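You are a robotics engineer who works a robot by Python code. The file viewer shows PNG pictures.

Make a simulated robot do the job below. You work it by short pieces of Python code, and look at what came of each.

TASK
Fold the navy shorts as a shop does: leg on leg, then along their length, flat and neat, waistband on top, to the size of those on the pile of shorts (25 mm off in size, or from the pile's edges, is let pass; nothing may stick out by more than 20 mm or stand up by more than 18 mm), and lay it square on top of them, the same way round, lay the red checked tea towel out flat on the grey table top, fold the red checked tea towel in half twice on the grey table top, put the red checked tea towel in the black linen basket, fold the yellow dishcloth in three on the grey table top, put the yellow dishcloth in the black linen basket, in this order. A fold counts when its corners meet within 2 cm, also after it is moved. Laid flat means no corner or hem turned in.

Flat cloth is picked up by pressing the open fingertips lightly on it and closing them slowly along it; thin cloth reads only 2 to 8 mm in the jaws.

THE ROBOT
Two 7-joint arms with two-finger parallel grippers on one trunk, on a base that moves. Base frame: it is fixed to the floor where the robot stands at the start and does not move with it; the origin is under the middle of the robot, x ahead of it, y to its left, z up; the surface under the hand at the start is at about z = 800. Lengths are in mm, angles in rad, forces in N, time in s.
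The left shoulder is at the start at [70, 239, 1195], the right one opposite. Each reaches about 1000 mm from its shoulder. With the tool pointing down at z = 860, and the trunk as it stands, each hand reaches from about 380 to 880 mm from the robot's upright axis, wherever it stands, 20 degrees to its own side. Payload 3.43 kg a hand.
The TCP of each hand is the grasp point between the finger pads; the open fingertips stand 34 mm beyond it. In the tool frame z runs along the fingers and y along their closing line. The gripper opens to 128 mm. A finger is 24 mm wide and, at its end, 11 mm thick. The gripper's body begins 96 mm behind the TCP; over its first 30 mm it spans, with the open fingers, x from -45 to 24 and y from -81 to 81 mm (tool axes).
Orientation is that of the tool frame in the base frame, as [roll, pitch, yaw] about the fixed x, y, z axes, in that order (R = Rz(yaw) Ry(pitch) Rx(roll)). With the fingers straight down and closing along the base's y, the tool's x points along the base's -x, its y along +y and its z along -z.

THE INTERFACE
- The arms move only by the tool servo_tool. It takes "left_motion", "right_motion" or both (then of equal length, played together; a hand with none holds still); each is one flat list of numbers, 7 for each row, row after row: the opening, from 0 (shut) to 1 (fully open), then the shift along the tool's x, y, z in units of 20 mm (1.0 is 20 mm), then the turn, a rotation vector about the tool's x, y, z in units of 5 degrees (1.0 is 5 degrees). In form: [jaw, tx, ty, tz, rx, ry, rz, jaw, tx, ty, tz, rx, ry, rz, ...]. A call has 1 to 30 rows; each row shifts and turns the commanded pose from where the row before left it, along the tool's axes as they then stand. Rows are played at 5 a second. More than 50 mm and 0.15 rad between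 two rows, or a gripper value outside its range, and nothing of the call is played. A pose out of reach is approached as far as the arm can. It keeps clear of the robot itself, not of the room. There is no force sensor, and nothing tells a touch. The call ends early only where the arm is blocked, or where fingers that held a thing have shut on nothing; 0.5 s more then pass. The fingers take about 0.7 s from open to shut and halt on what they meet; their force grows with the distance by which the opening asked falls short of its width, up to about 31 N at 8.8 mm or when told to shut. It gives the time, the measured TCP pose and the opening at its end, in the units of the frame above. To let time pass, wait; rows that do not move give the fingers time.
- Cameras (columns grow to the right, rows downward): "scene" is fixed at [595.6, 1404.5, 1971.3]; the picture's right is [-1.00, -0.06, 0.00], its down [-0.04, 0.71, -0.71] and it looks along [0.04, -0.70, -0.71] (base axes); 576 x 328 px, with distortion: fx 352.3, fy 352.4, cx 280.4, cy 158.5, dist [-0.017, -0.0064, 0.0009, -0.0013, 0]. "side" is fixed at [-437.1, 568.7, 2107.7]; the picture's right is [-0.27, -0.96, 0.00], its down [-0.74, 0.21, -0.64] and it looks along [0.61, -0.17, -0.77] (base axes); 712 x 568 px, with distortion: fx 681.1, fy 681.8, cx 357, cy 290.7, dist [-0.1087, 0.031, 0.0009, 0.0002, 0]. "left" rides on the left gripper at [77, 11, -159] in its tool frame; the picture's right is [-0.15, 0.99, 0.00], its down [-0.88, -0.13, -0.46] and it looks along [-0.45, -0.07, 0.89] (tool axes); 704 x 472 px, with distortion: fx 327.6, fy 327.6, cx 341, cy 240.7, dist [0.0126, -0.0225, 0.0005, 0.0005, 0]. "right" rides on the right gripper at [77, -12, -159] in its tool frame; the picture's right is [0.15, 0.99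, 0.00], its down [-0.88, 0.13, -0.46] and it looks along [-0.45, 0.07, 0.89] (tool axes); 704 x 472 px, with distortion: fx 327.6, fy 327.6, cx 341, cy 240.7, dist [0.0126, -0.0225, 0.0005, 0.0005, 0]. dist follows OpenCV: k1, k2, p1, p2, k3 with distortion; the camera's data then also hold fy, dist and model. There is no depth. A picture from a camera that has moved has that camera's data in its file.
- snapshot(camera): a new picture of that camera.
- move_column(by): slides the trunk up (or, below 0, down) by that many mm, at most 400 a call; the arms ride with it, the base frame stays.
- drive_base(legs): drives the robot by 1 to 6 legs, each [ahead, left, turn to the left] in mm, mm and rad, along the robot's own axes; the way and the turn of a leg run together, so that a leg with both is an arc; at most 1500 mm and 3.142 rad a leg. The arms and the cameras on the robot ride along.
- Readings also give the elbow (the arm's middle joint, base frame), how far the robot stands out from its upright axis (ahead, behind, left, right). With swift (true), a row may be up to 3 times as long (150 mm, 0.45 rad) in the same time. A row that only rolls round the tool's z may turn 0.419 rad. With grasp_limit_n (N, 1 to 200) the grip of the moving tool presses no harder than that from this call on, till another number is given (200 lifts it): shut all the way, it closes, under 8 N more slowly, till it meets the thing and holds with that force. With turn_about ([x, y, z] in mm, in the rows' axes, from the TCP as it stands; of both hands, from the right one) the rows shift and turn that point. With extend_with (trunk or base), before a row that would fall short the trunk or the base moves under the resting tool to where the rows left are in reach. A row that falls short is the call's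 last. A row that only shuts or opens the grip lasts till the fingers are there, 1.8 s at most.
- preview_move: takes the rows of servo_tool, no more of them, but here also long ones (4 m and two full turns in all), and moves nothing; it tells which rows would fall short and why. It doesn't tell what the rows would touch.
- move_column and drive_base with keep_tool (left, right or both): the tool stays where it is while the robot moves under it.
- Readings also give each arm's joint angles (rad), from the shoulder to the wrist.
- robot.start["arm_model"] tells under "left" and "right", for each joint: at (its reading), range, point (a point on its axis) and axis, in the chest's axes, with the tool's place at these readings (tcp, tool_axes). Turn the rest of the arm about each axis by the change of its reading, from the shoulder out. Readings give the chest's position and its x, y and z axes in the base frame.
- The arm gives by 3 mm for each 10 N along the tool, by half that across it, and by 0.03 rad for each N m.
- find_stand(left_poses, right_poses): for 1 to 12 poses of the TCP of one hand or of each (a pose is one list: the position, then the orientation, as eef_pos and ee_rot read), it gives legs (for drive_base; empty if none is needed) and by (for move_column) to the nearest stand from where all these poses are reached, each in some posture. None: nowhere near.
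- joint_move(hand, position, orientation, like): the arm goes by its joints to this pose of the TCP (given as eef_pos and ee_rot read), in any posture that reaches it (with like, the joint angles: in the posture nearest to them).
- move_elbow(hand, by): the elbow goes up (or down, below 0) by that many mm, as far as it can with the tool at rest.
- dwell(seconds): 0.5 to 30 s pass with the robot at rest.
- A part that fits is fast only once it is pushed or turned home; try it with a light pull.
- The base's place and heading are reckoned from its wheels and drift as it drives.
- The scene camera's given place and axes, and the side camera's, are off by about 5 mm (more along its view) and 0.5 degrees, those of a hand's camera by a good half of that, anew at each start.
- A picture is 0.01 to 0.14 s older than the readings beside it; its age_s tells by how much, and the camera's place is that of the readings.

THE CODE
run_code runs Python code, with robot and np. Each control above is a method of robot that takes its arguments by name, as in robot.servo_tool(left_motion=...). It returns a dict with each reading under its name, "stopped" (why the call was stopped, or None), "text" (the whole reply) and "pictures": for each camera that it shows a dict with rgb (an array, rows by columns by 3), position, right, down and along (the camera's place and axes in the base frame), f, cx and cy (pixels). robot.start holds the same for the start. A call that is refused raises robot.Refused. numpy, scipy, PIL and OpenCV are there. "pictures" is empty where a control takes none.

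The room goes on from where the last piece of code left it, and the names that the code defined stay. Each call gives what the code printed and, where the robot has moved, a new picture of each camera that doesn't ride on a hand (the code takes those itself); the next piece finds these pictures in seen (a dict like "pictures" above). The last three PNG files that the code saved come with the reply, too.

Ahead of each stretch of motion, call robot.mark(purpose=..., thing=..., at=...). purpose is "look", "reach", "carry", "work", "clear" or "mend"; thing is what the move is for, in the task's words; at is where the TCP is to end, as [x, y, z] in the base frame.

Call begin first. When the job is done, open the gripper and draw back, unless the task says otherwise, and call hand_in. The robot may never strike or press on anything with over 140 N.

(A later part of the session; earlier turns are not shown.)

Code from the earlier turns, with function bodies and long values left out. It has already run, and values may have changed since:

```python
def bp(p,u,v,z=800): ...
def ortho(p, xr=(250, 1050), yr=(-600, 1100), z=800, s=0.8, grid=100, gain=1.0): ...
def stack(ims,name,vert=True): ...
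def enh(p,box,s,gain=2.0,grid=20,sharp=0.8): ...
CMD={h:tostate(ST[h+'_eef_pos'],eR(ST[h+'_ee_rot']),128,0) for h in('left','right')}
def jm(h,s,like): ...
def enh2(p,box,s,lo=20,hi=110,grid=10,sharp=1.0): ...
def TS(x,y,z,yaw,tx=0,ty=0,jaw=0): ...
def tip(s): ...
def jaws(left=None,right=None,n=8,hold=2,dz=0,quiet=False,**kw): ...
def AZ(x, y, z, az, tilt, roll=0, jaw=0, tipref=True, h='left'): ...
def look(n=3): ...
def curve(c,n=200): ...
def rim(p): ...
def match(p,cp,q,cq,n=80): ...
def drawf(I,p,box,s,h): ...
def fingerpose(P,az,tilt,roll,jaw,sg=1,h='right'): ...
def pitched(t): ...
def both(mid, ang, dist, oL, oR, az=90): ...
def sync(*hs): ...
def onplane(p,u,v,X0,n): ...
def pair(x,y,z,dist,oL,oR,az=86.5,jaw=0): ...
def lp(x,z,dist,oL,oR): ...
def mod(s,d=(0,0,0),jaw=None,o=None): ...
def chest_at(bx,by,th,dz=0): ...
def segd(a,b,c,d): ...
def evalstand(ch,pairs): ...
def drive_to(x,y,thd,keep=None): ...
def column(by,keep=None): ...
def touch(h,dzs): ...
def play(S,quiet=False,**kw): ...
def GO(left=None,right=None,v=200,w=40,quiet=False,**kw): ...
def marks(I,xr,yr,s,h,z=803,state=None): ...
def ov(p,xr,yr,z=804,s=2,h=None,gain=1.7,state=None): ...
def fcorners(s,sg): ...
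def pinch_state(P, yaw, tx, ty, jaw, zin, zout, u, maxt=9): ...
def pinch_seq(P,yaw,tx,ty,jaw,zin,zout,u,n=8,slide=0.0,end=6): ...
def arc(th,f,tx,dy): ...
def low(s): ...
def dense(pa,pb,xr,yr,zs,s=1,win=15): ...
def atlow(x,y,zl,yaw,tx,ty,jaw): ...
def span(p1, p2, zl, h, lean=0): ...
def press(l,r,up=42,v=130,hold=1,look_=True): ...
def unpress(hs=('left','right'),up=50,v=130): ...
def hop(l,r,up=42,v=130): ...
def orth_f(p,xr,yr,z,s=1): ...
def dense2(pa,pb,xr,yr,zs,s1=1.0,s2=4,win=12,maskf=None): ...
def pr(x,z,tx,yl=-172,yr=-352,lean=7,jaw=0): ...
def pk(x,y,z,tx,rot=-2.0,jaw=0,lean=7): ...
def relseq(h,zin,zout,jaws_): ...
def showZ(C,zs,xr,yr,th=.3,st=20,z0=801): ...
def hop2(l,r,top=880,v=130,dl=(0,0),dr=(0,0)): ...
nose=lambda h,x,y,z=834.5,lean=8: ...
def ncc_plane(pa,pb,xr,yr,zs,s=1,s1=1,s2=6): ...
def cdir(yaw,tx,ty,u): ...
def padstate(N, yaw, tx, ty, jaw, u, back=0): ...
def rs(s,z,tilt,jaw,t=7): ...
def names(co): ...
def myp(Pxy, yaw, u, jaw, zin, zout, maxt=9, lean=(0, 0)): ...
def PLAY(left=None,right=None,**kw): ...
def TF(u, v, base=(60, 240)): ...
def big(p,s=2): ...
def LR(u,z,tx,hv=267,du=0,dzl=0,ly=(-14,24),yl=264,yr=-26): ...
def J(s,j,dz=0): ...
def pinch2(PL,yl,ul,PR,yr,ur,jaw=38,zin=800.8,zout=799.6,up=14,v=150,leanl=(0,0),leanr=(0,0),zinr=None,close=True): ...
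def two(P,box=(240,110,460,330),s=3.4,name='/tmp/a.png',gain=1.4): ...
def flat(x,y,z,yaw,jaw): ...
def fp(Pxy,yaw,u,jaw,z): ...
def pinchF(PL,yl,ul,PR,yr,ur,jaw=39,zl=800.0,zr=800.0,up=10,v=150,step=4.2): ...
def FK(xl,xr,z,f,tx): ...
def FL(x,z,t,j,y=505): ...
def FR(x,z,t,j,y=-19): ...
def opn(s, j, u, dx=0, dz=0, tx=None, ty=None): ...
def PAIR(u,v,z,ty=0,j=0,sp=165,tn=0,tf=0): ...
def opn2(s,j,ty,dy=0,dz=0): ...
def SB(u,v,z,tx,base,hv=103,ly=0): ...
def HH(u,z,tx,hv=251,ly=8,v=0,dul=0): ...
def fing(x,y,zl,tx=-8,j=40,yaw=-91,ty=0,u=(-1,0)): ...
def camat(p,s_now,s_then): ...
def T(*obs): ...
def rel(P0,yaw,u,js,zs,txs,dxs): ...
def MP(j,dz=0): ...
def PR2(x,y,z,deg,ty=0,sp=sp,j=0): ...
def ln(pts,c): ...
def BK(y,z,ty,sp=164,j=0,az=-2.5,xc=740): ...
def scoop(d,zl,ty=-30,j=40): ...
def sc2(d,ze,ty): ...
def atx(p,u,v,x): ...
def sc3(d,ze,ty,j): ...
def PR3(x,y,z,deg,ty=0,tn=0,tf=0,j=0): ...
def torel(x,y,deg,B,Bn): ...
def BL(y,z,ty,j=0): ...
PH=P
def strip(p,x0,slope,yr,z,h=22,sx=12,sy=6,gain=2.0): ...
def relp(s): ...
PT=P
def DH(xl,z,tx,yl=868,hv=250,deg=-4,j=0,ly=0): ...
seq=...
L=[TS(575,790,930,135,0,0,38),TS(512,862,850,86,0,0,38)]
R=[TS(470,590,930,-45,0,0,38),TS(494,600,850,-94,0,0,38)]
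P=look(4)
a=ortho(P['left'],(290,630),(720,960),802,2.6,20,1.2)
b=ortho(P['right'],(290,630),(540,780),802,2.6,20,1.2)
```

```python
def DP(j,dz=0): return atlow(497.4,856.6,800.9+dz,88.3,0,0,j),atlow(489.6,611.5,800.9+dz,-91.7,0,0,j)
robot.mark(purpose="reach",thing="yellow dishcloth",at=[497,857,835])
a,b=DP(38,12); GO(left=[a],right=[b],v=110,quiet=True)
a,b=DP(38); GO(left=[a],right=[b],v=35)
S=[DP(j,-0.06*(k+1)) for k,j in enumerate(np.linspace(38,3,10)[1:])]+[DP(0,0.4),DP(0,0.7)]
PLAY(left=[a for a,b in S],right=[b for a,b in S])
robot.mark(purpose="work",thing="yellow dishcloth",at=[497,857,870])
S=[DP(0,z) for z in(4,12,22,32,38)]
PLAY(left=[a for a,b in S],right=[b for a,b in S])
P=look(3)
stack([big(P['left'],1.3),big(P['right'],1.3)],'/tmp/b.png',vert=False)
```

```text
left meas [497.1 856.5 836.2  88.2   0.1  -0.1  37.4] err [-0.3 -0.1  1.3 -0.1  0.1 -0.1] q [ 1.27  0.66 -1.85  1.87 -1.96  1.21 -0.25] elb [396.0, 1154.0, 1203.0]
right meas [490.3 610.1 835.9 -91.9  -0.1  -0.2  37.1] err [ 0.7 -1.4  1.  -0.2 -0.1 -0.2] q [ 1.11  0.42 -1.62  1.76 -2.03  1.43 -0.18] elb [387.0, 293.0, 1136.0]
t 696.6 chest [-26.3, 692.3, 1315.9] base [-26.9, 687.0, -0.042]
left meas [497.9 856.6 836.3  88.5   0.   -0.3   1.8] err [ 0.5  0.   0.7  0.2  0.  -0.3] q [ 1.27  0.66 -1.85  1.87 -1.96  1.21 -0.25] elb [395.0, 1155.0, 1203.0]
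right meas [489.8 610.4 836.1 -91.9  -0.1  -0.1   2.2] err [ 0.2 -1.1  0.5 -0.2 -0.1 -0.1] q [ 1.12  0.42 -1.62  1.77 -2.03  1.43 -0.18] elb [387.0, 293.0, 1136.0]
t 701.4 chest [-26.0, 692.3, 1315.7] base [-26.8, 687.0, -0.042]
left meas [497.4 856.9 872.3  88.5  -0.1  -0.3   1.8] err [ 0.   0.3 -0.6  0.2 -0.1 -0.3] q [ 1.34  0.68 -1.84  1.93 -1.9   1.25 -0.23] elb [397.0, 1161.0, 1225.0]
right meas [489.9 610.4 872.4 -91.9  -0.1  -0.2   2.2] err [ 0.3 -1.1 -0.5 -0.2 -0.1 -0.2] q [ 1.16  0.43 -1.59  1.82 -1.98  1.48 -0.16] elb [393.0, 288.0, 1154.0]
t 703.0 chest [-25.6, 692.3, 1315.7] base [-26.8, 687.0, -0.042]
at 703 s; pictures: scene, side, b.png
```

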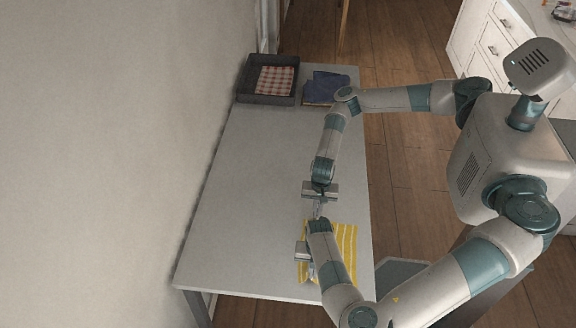

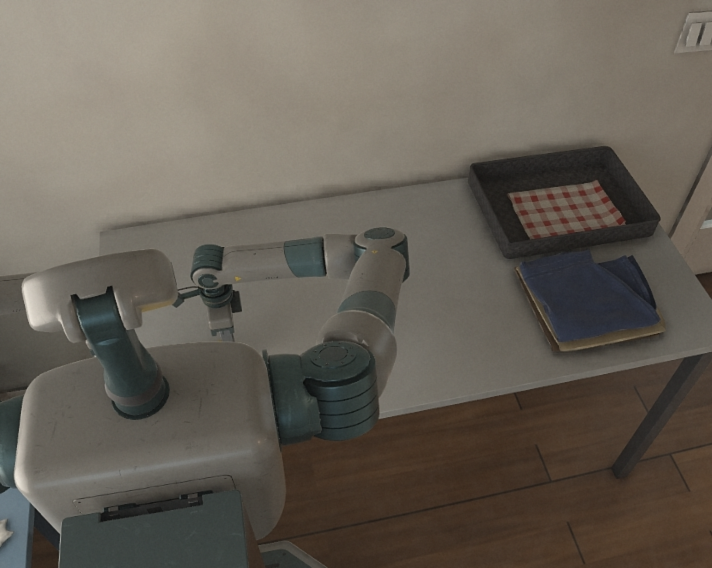

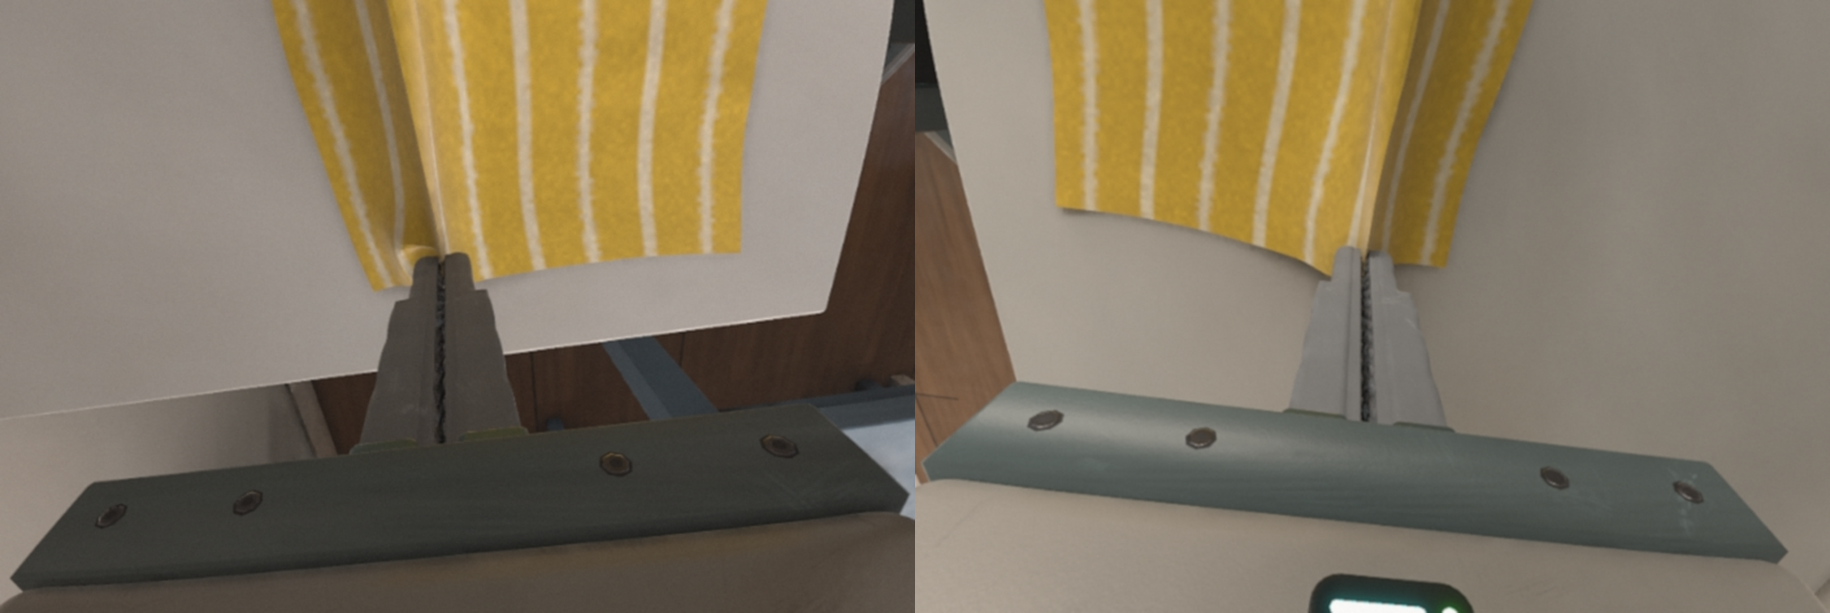

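```python
two(P,(270,130,420,250),6,'/tmp/a.png',1.4)
def DH(xl,z,tx=0,yl=896,deg=-2.0,j=0,hv=245.3,dxr=0,dzr=0):
    c,s=np.cos(np.radians(deg)),np.sin(np.radians(deg))
    return TS(xl,yl,z,90+deg,tx,0,j),TS(xl+hv*s+dxr,yl-hv*c,z+dzr,-90+deg,tx,0,j)
K=[DH(500,900,0,864,-1.8),DH(535,1000,0,892),DH(560,1003,0,896)]
GO(left=[a for a,b in K],right=[b for a,b in K],v=140,w=40)
P=look(4)
stack([big(P['left'],1.3),big(P['right'],1.3)],'/tmp/b.png',vert=False)
stack([enh(P['scene'],(255,190,345,300),7,1.3,10),enh(P['side'],(90,220,260,350),6,1.5,10)],'/tmp/c.png',vert=False)
```

```text
left meas [ 559.7  896.6 1036.7   88.     0.2   -0.     1.8] err [-0.3  0.6 -0.3 -0.   0.2 -0. ] q [ 1.59  0.76 -1.71  1.88 -1.6   1.44 -0.44] elb [390.0, 1189.0, 1318.0]
right meas [ 551.8  650.9 1036.8  -91.8   -0.1   -0.2    2.2] err [ 0.4  0.1 -0.2  0.2 -0.1 -0.2] q [ 1.4   0.32 -1.44  1.71 -1.73  1.67 -0.2 ] elb [437.0, 332.0, 1249.0]
t 705.5 chest [-25.4, 692.8, 1315.6] base [-26.9, 687.0, -0.042]
at 706 s; pictures: scene, side, a.png, b.png, c.png
```

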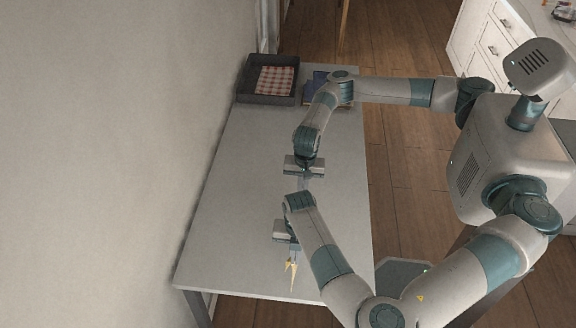

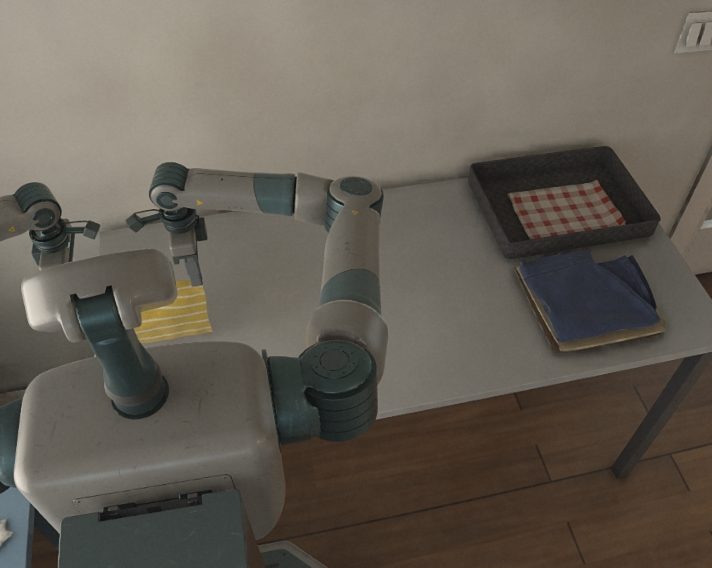

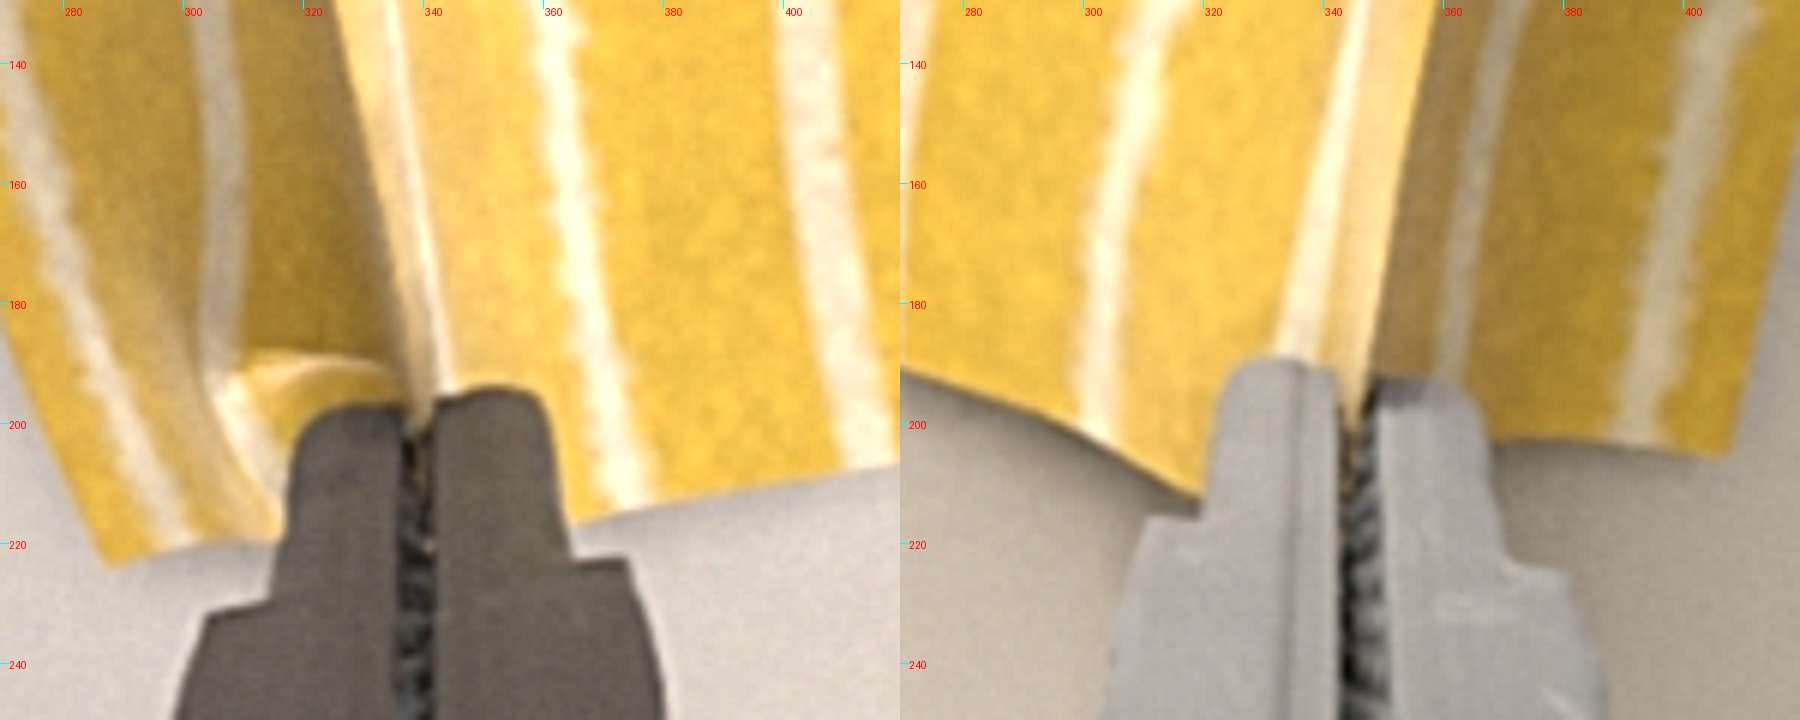

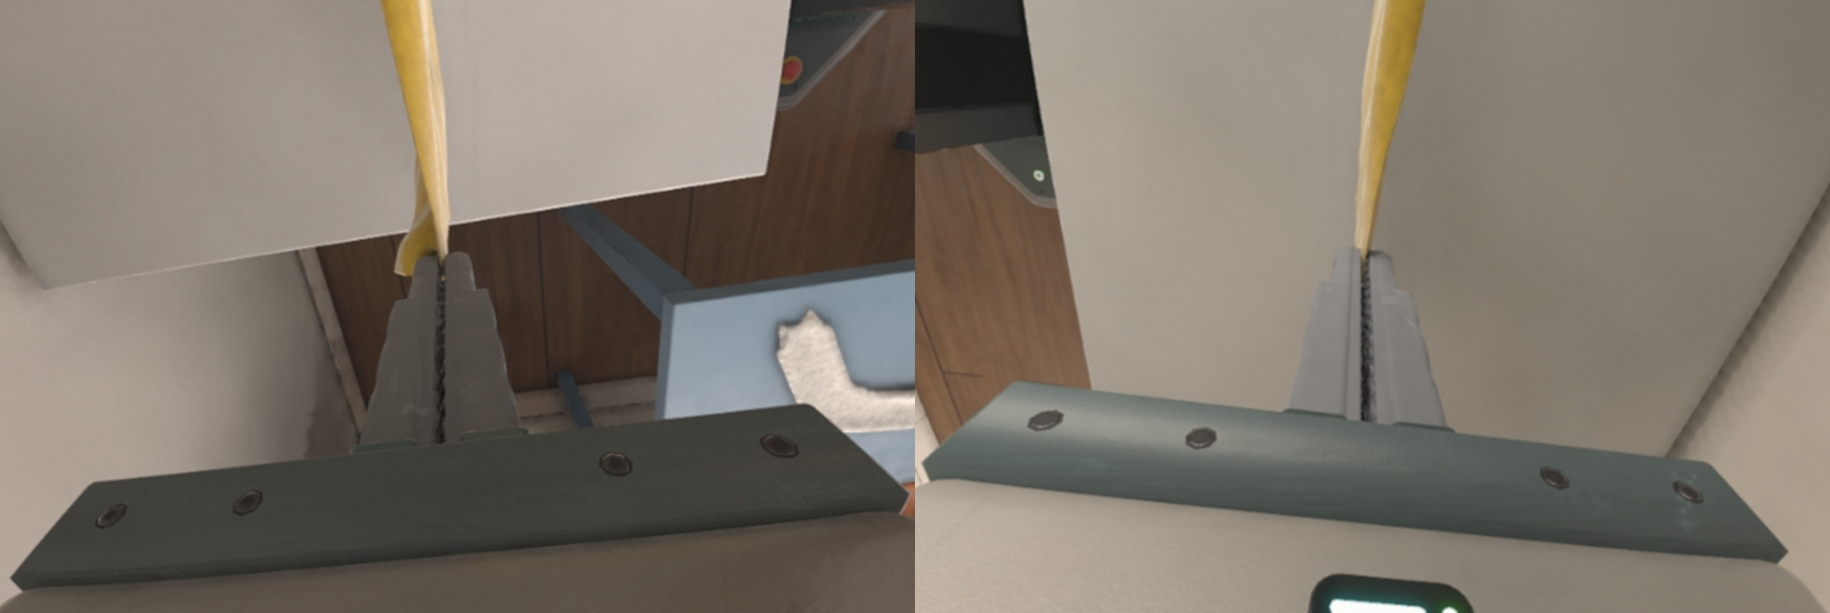

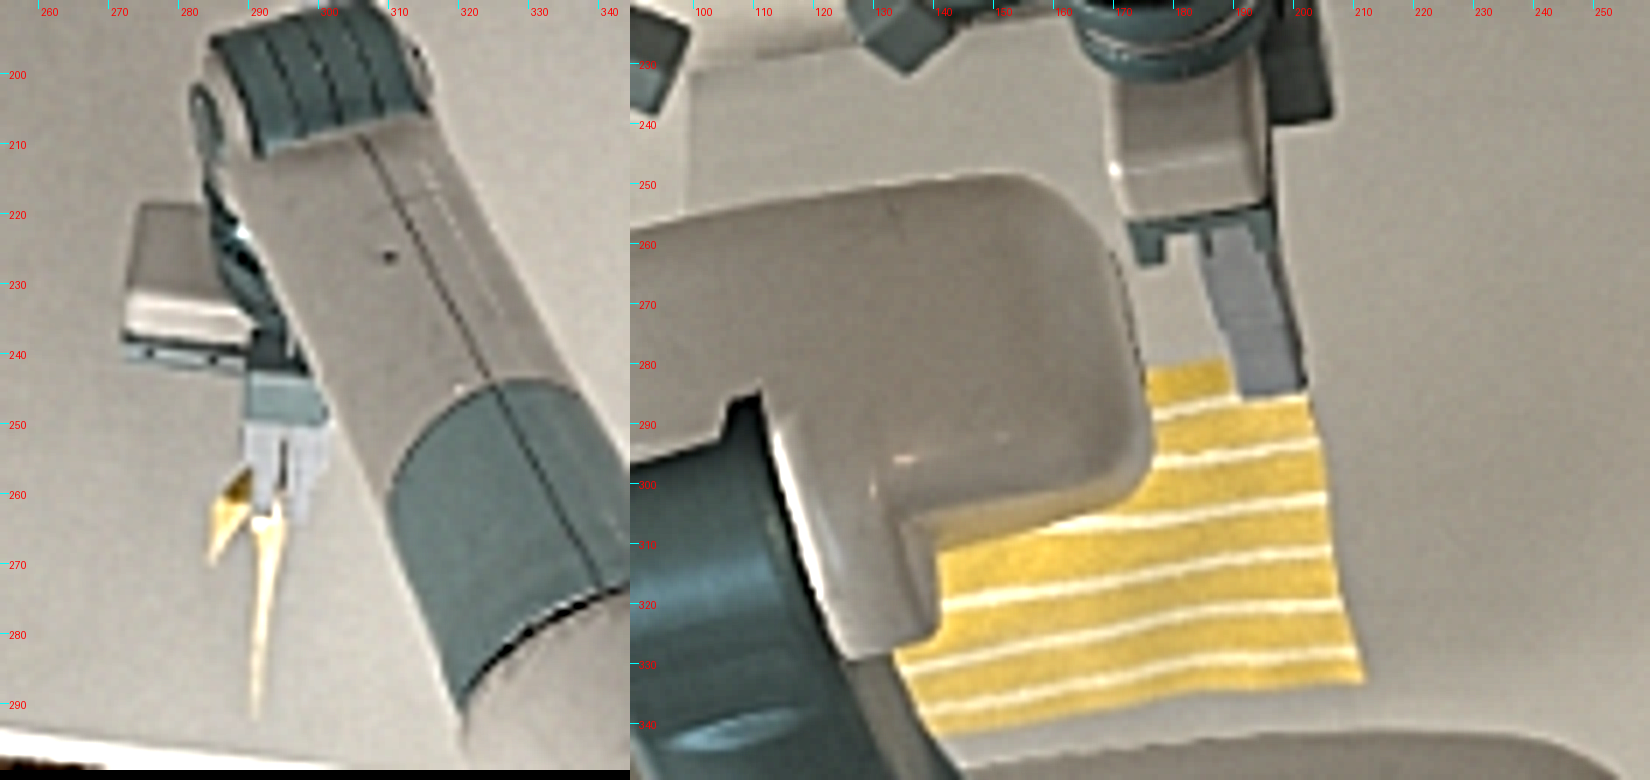

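```python
P=look(10)
stack([enh(P['left'],(290,130,380,240),9,1.4,10),enh(P['scene'],(275,245,310,295),20,1.15,5)],'/tmp/a.png',vert=False)
```

```text
at 708 s; pictures: a.png
```

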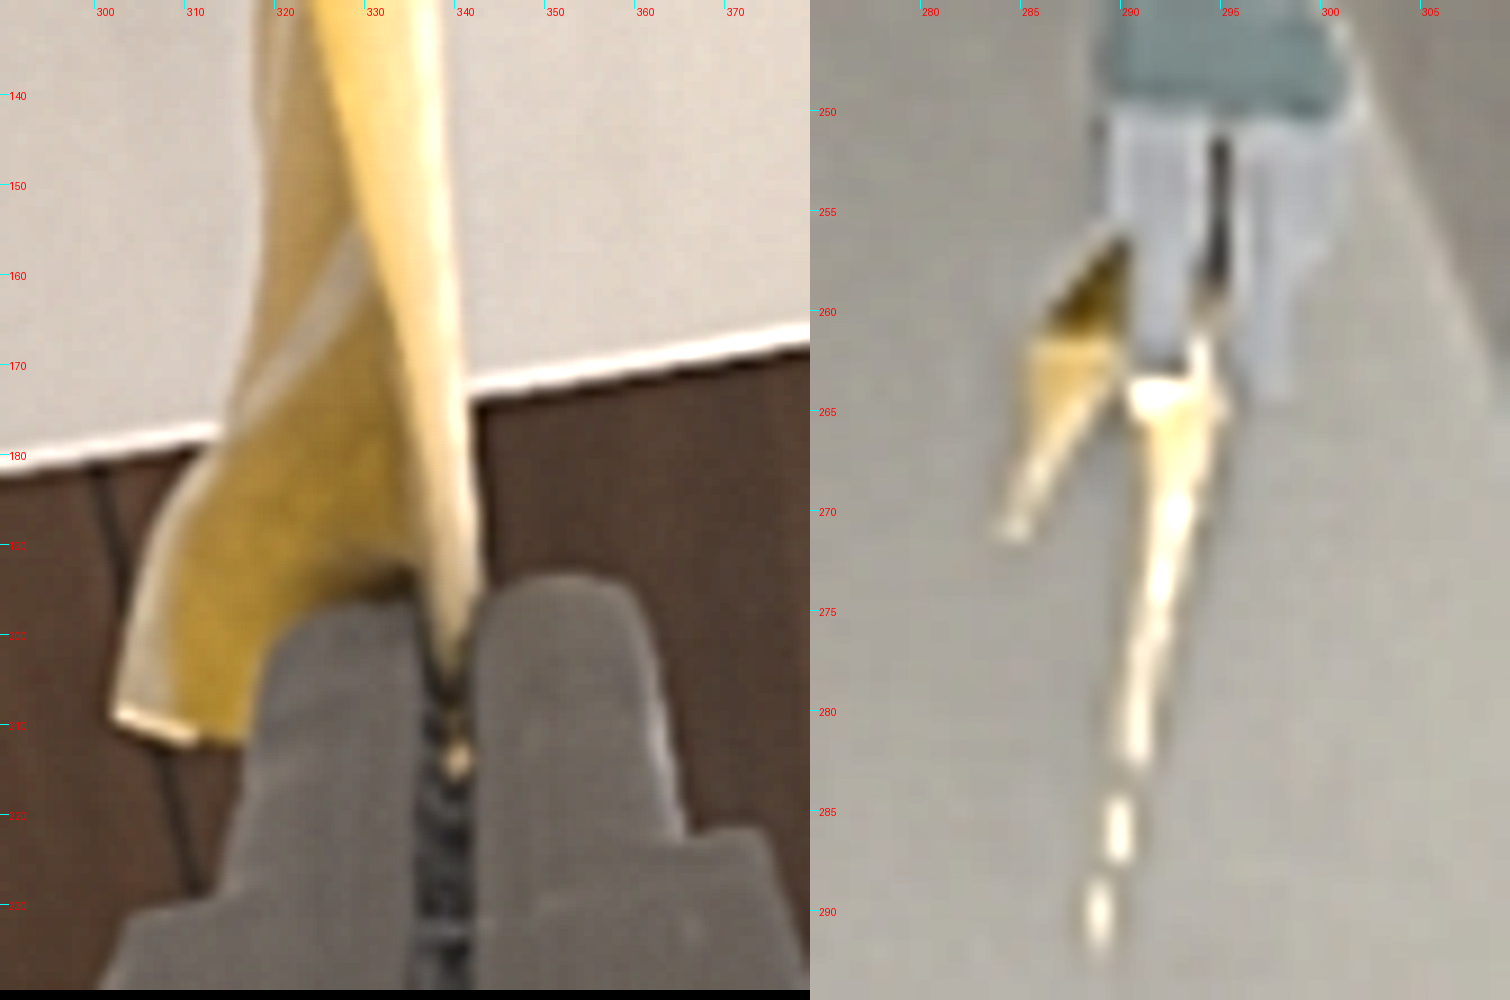

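```python
robot.mark(purpose="mend",thing="yellow dishcloth",at=[560,896,1037])
a,b=DH(560,1003,0,896)
a2=TS(560,899,1003,88,0,6,0); b2=TS(551.4,649.5,1003,-92,0,-2,0)
GO(left=[a2],right=[b2],v=20,w=15)
P=look(6)
stack([enh(P['left'],(290,130,380,240),9,1.4,10),enh(P['scene'],(275,245,310,295),20,1.15,5)],'/tmp/a.png',vert=False)
stack([big(P['left'],1.3),big(P['right'],1.3)],'/tmp/b.png',vert=False)
```

```text
left meas [ 560.4  895.2 1037.    88.    -0.1    5.6    1.8] err [ 0.4 -0.2  0.2 -0.  -0.1 -0.4] q [ 1.61  0.71 -1.74  1.87 -1.62  1.52 -0.4 ] elb [403.0, 1170.0, 1324.0]
right meas [ 551.8  651.  1036.7  -91.8   -0.1   -1.8    2.2] err [ 0.4  0.3 -0.3  0.2 -0.1  0.2] q [ 1.41  0.3  -1.45  1.7  -1.73  1.69 -0.2 ] elb [439.0, 338.0, 1251.0]
t 708.6 chest [-25.0, 692.6, 1315.6] base [-26.8, 687.0, -0.042]
at 709 s; pictures: scene, side, a.png, b.png
```

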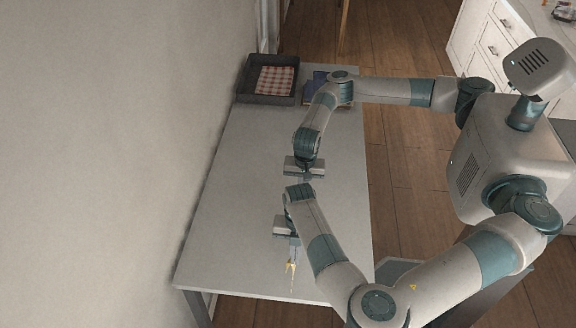

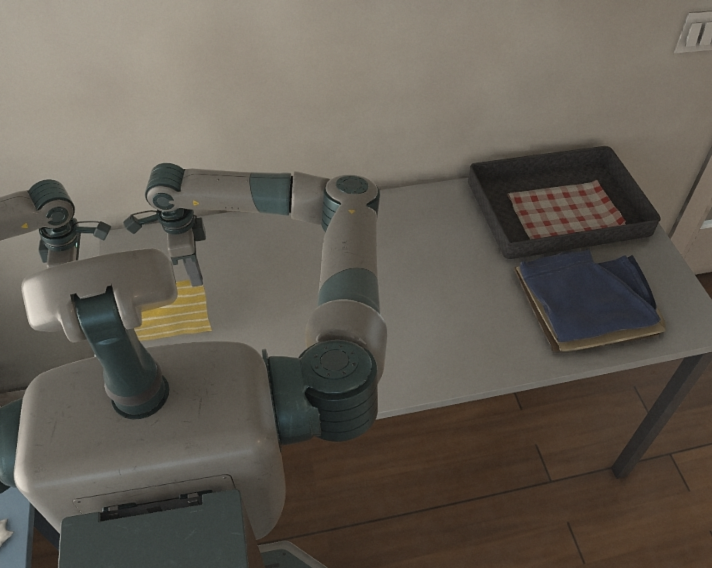

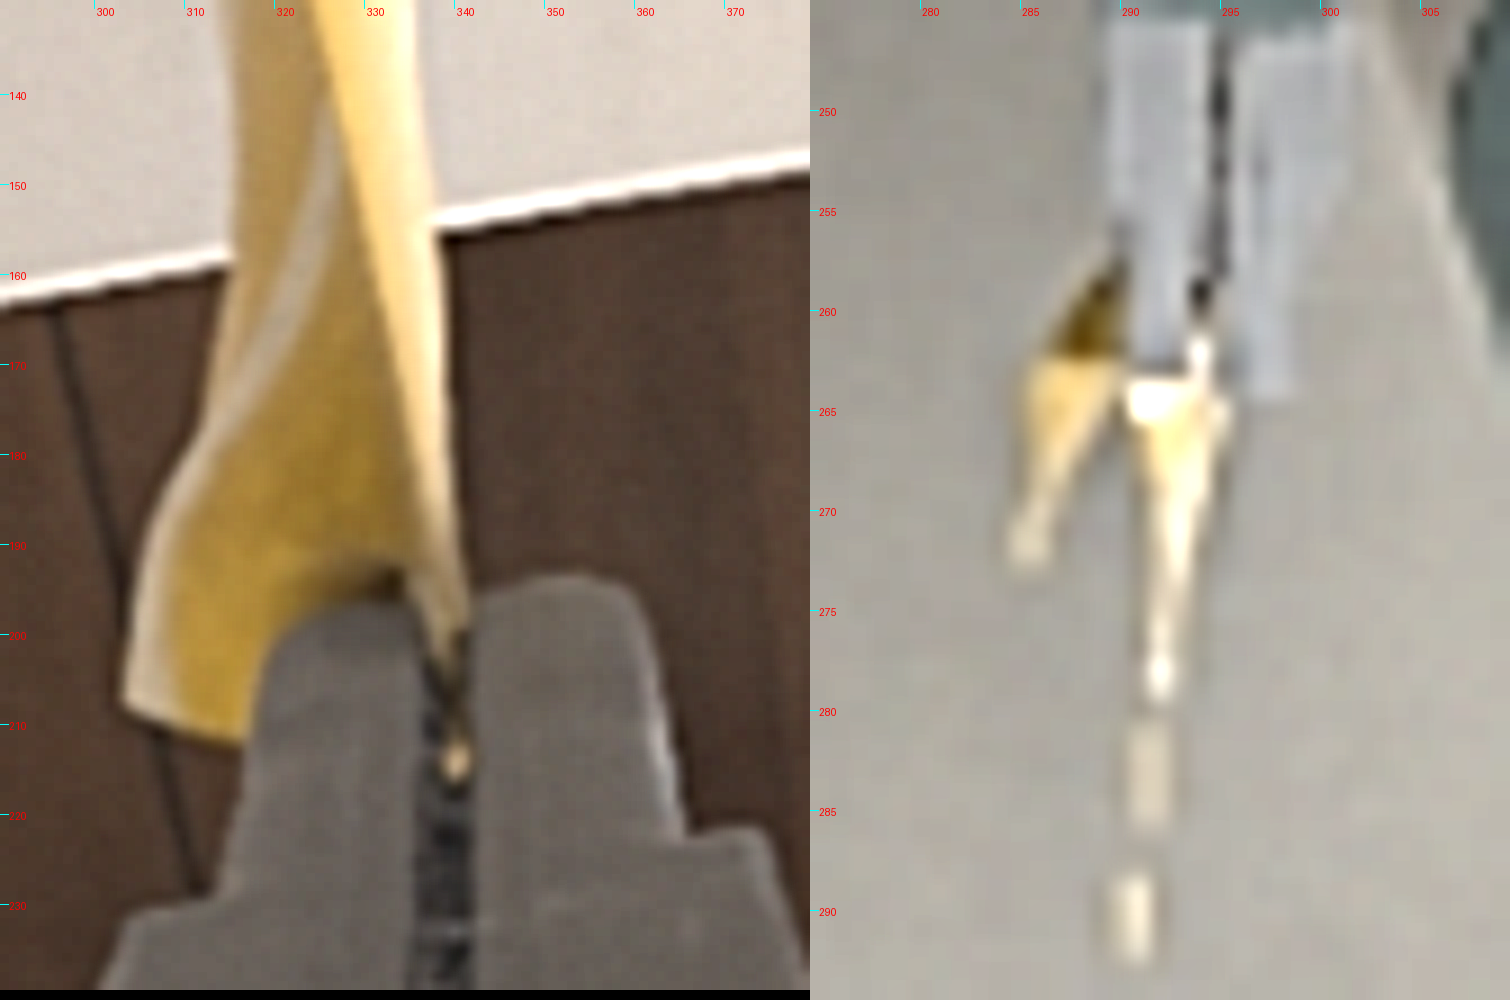

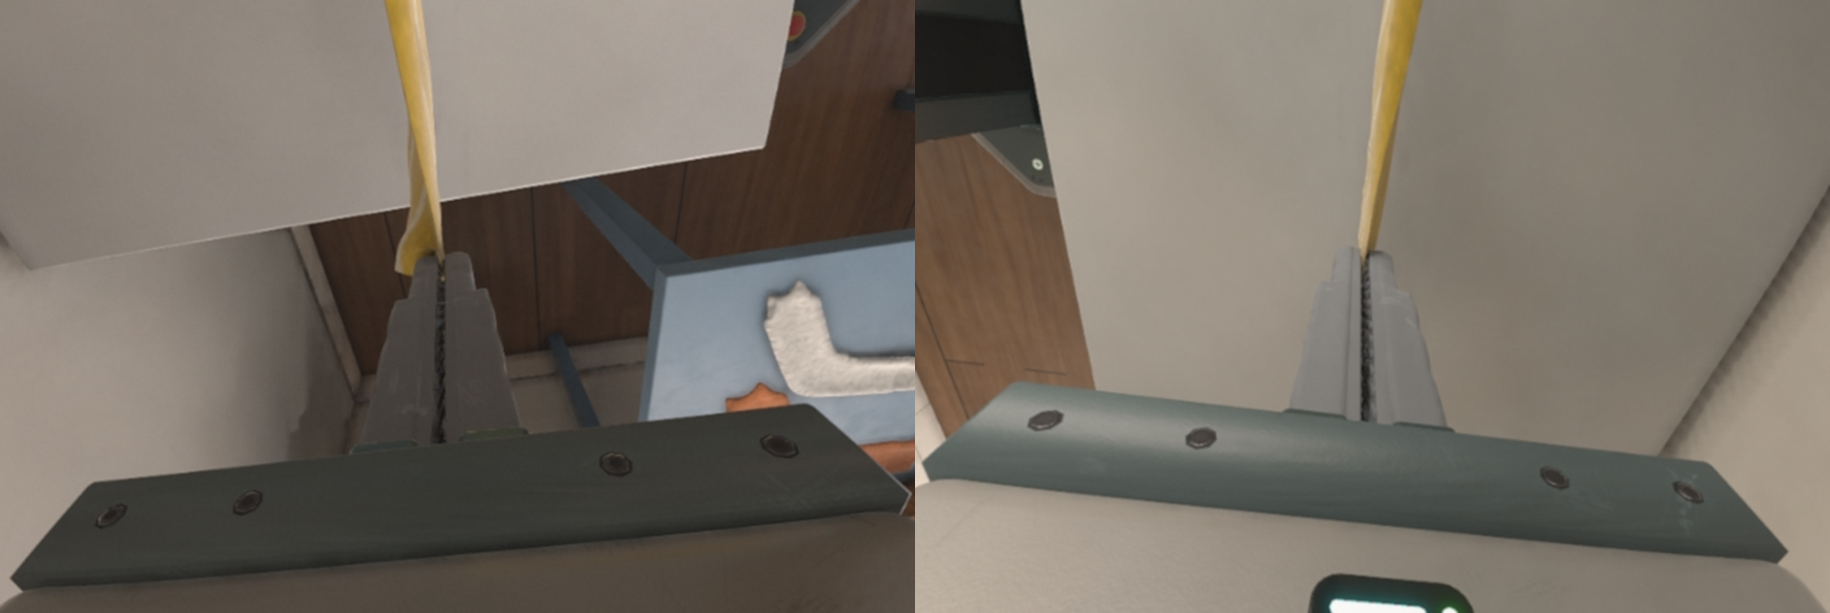

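```python
robot.mark(purpose="work",thing="yellow dishcloth",at=[432,896,843])
def DH(xl,z,tx=0,yl=896,deg=-2.0,j=0,hv=247,dxr=0,dzr=0):
    c,s=np.cos(np.radians(deg)),np.sin(np.radians(deg))
    return TS(xl,yl,z,90+deg,tx,0,j),TS(xl+hv*s+dxr,yl-hv*c,z+dzr,-90+deg,tx,0,j)
K=[DH(645,1003,0,890),DH(618,980,3,891),DH(568,958,6,893),DH(522,920,8,894),DH(455,838,8,897),DH(432,809,4,898)]
GO(left=[a for a,b in K],right=[b for a,b in K],v=120,w=40)
P=look(4)
a=ortho(P['left'],(390,650),(780,960),802,3.2,20,1.2); b=ortho(P['right'],(390,650),(600,780),802,3.2,20,1.2)
stack([a,b],'/tmp/a.png',vert=False)
stack([big(P['left'],1.3),big(P['right'],1.3)],'/tmp/b.png',vert=False)
enh(P['scene'],(270,240,345,305),12,1.15,5).save('/tmp/c.png')
```

```text
left meas [429.1 898.5 842.7  88.2   4.4  -0.3   1.8] err [-0.5  0.5 -0.2  0.2  0.4 -0.3] q [ 1.24  0.82 -1.9   2.14 -2.18  1.23 -0.08] elb [354.0, 1209.0, 1205.0]
right meas [420.8 650.8 842.9 -91.9   4.1  -0.1   2.2] err [-0.2 -0.4 -0.   0.1  0.1 -0.1] q [ 1.08  0.36 -1.68  1.97 -2.18  1.51  0.08] elb [387.0, 315.0, 1119.0]
t 712.6 chest [-26.5, 693.0, 1315.7] base [-26.8, 687.0, -0.042]
at 713 s; pictures: scene, side, a.png, b.png, c.png
```

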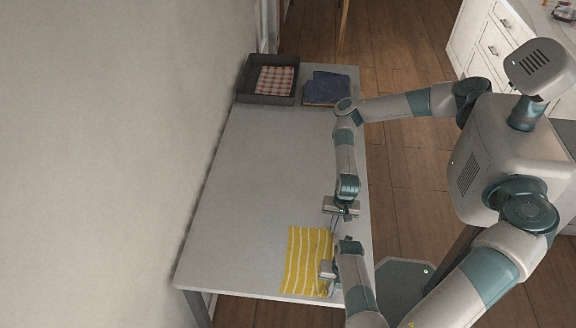

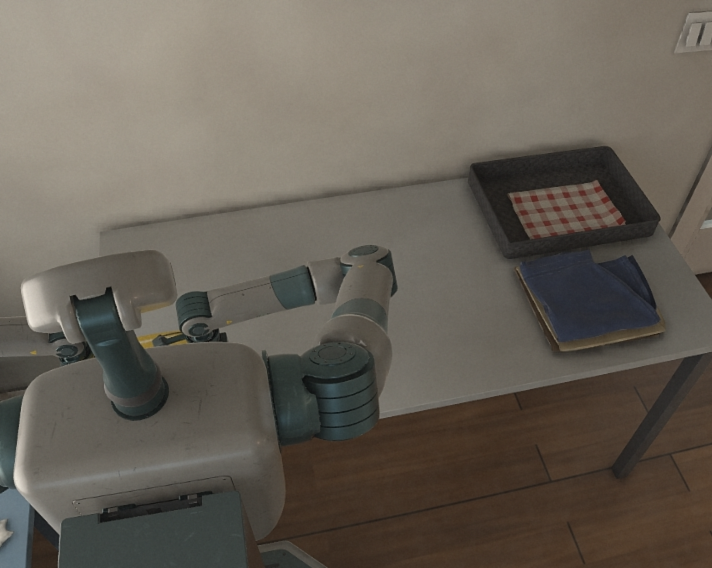

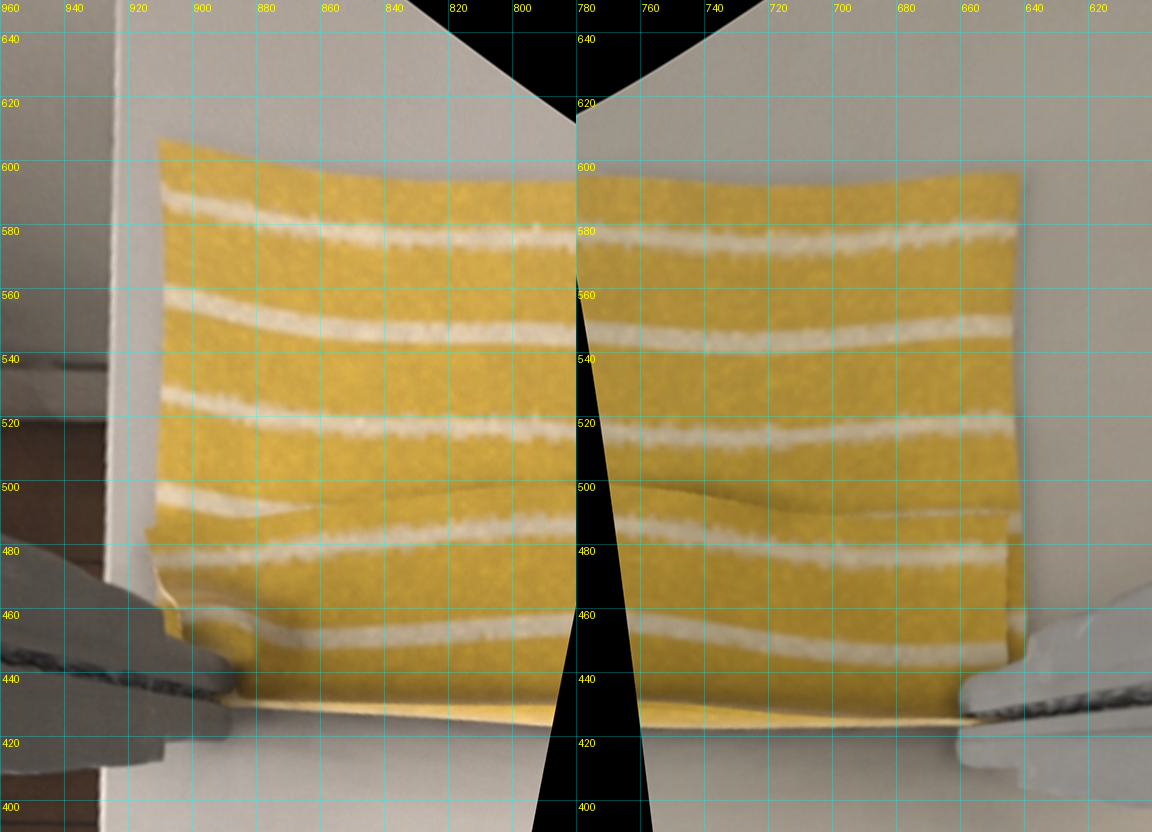

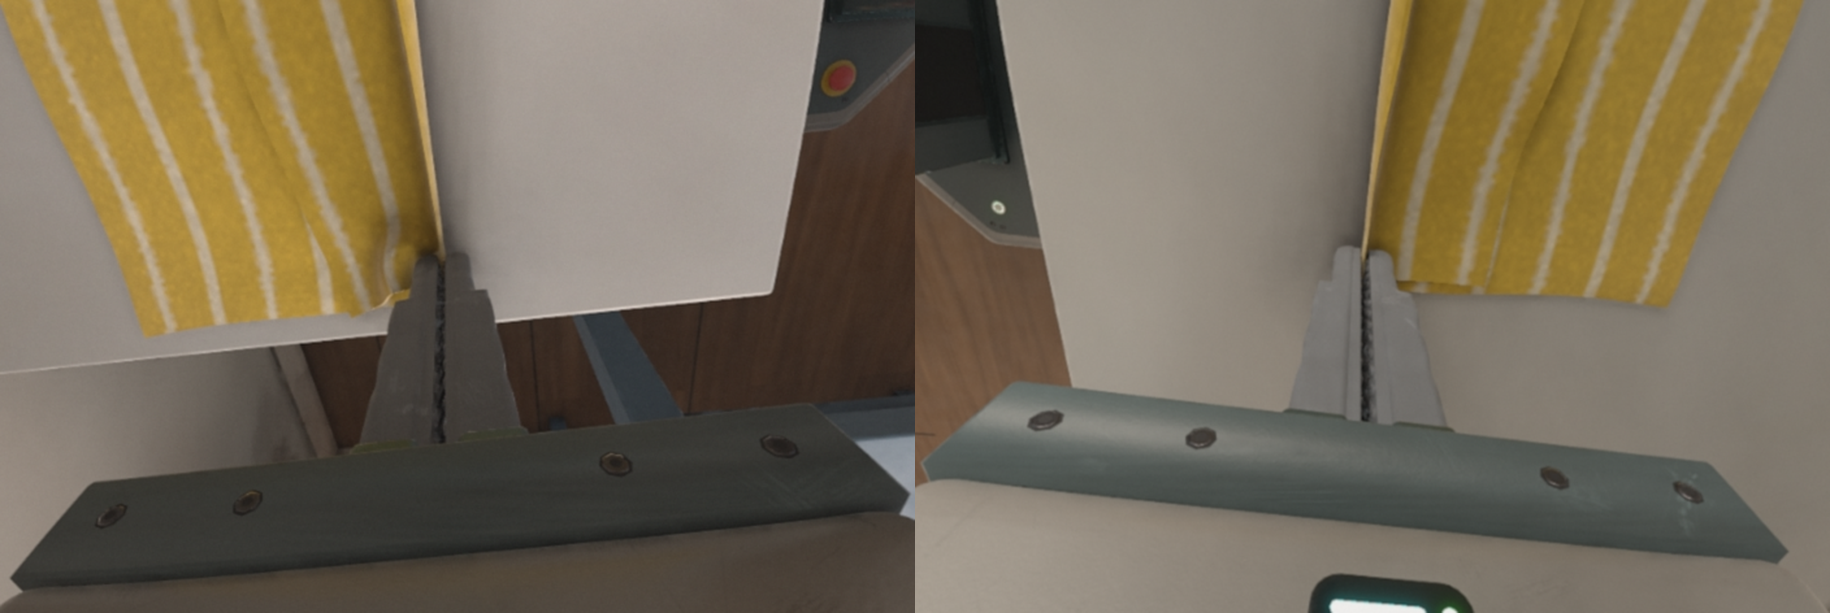

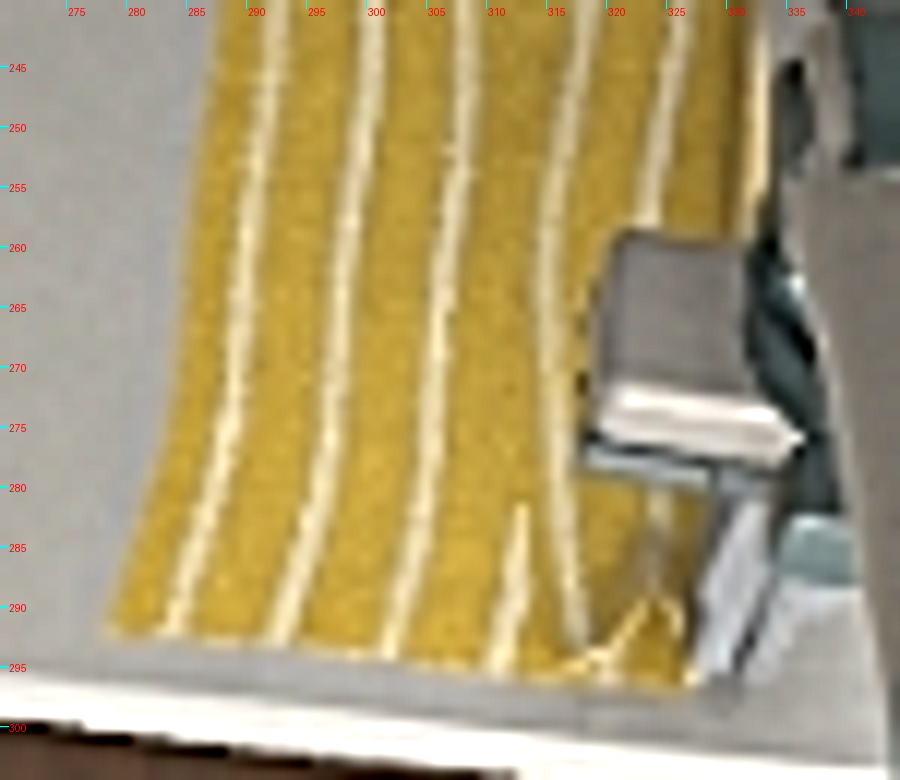

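```python
robot.mark(purpose="mend",thing="yellow dishcloth",at=[436,898,845])
SL0=CMD['left'].copy()
s=J(SL0,2)
PLAY(left=[opn(s,j,(1,0),0,dz) for j,dz in((8,0),(14,0),(16,0.3))])
P=look(6)
stack([enh(P['left'],(220,130,400,270),5.5,1.4,10),enh(P['scene'],(305,270,345,305),22,1.15,5)],'/tmp/a.png',vert=False)
```

```text
left meas [436.8 898.7 843.1  88.1   4.   -0.1  16.6] err [ 0.2  0.9 -0.6  0.1 -0.  -0.1] q [ 1.25  0.81 -1.9   2.12 -2.15  1.23 -0.11] elb [357.0, 1206.0, 1207.0]
right meas [421.1 650.1 842.9 -91.9   4.1  -0.2   2.2] err [ 0.1 -1.1 -0.   0.1  0.1 -0.2] q [ 1.08  0.36 -1.68  1.97 -2.18  1.51  0.08] elb [387.0, 315.0, 1120.0]
t 713.9 chest [-26.2, 692.9, 1315.6] base [-26.8, 687.0, -0.042]
at 714 s; pictures: scene, side, a.png
```

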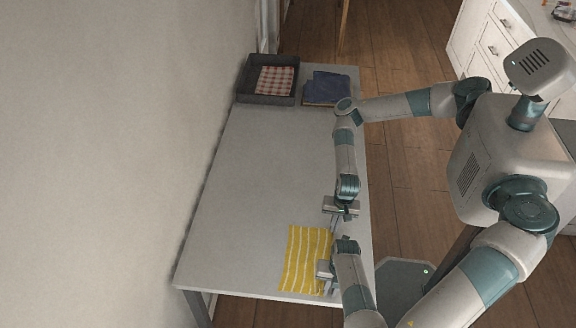

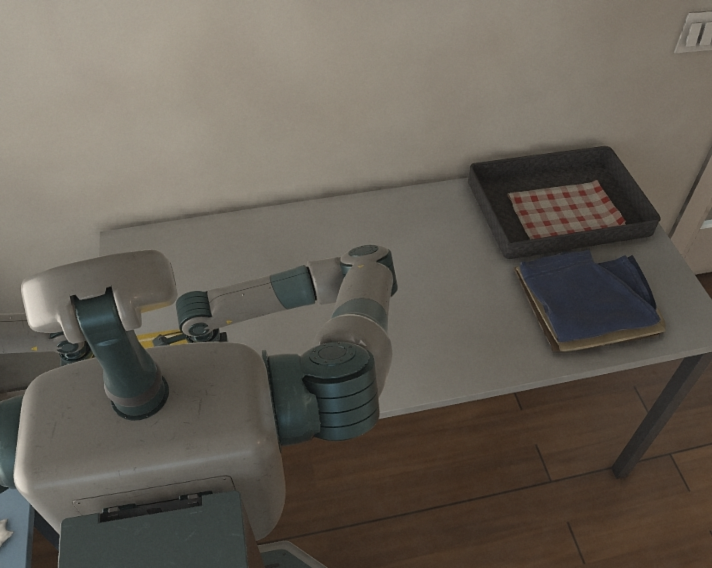

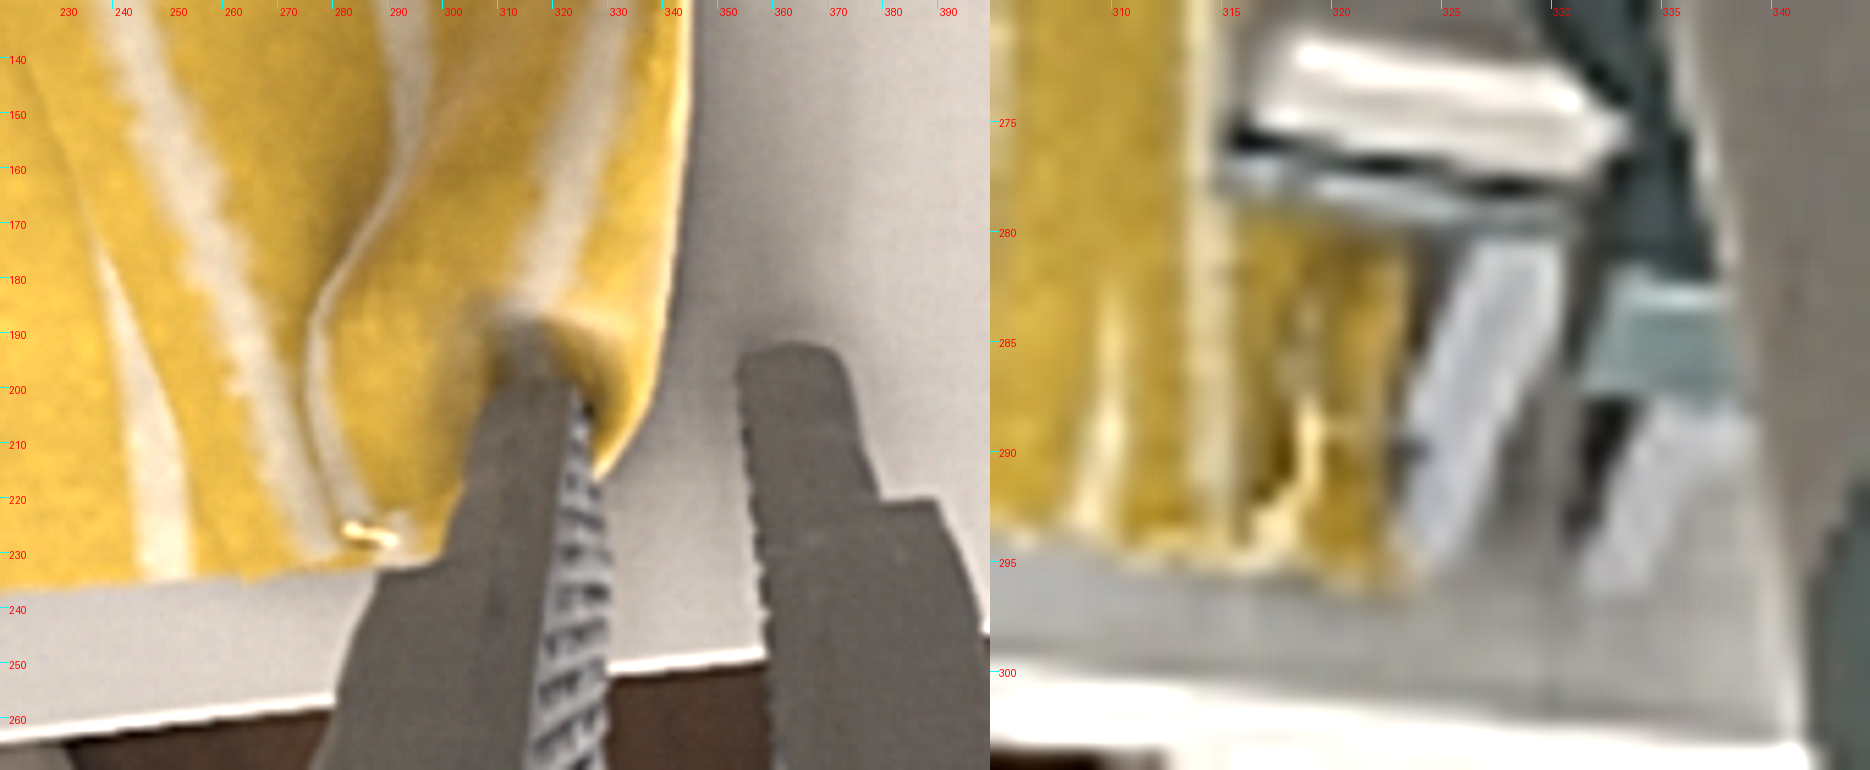

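```python
s=CMD['left'].copy()
PLAY(left=[s+np.array([-k*1.2,dy,dz,0,0,0,0]) for k,(dy,dz) in enumerate(((1,3),(3,8),(6,14),(8,20)),1)])
P=look(6)
stack([enh(P['left'],(220,100,400,270),5,1.4,10),enh(P['scene'],(305,265,345,305),21,1.15,5)],'/tmp/a.png',vert=False)
```

```text
left meas [432.2 906.5 862.5  88.1   4.1  -0.1  16.6] err [ 0.4  0.7 -1.2  0.1  0.1 -0.1] q [ 1.28  0.84 -1.88  2.17 -2.13  1.25 -0.11] elb [350.0, 1217.0, 1218.0]
right meas [421.  650.1 842.9 -91.9   4.1  -0.2   2.2] err [-0.  -1.1 -0.   0.1  0.1 -0.2] q [ 1.08  0.36 -1.68  1.97 -2.18  1.51  0.08] elb [387.0, 315.0, 1120.0]
t 715.1 chest [-26.4, 693.0, 1315.6] base [-26.8, 687.0, -0.042]
at 715 s; pictures: scene, side, a.png
```

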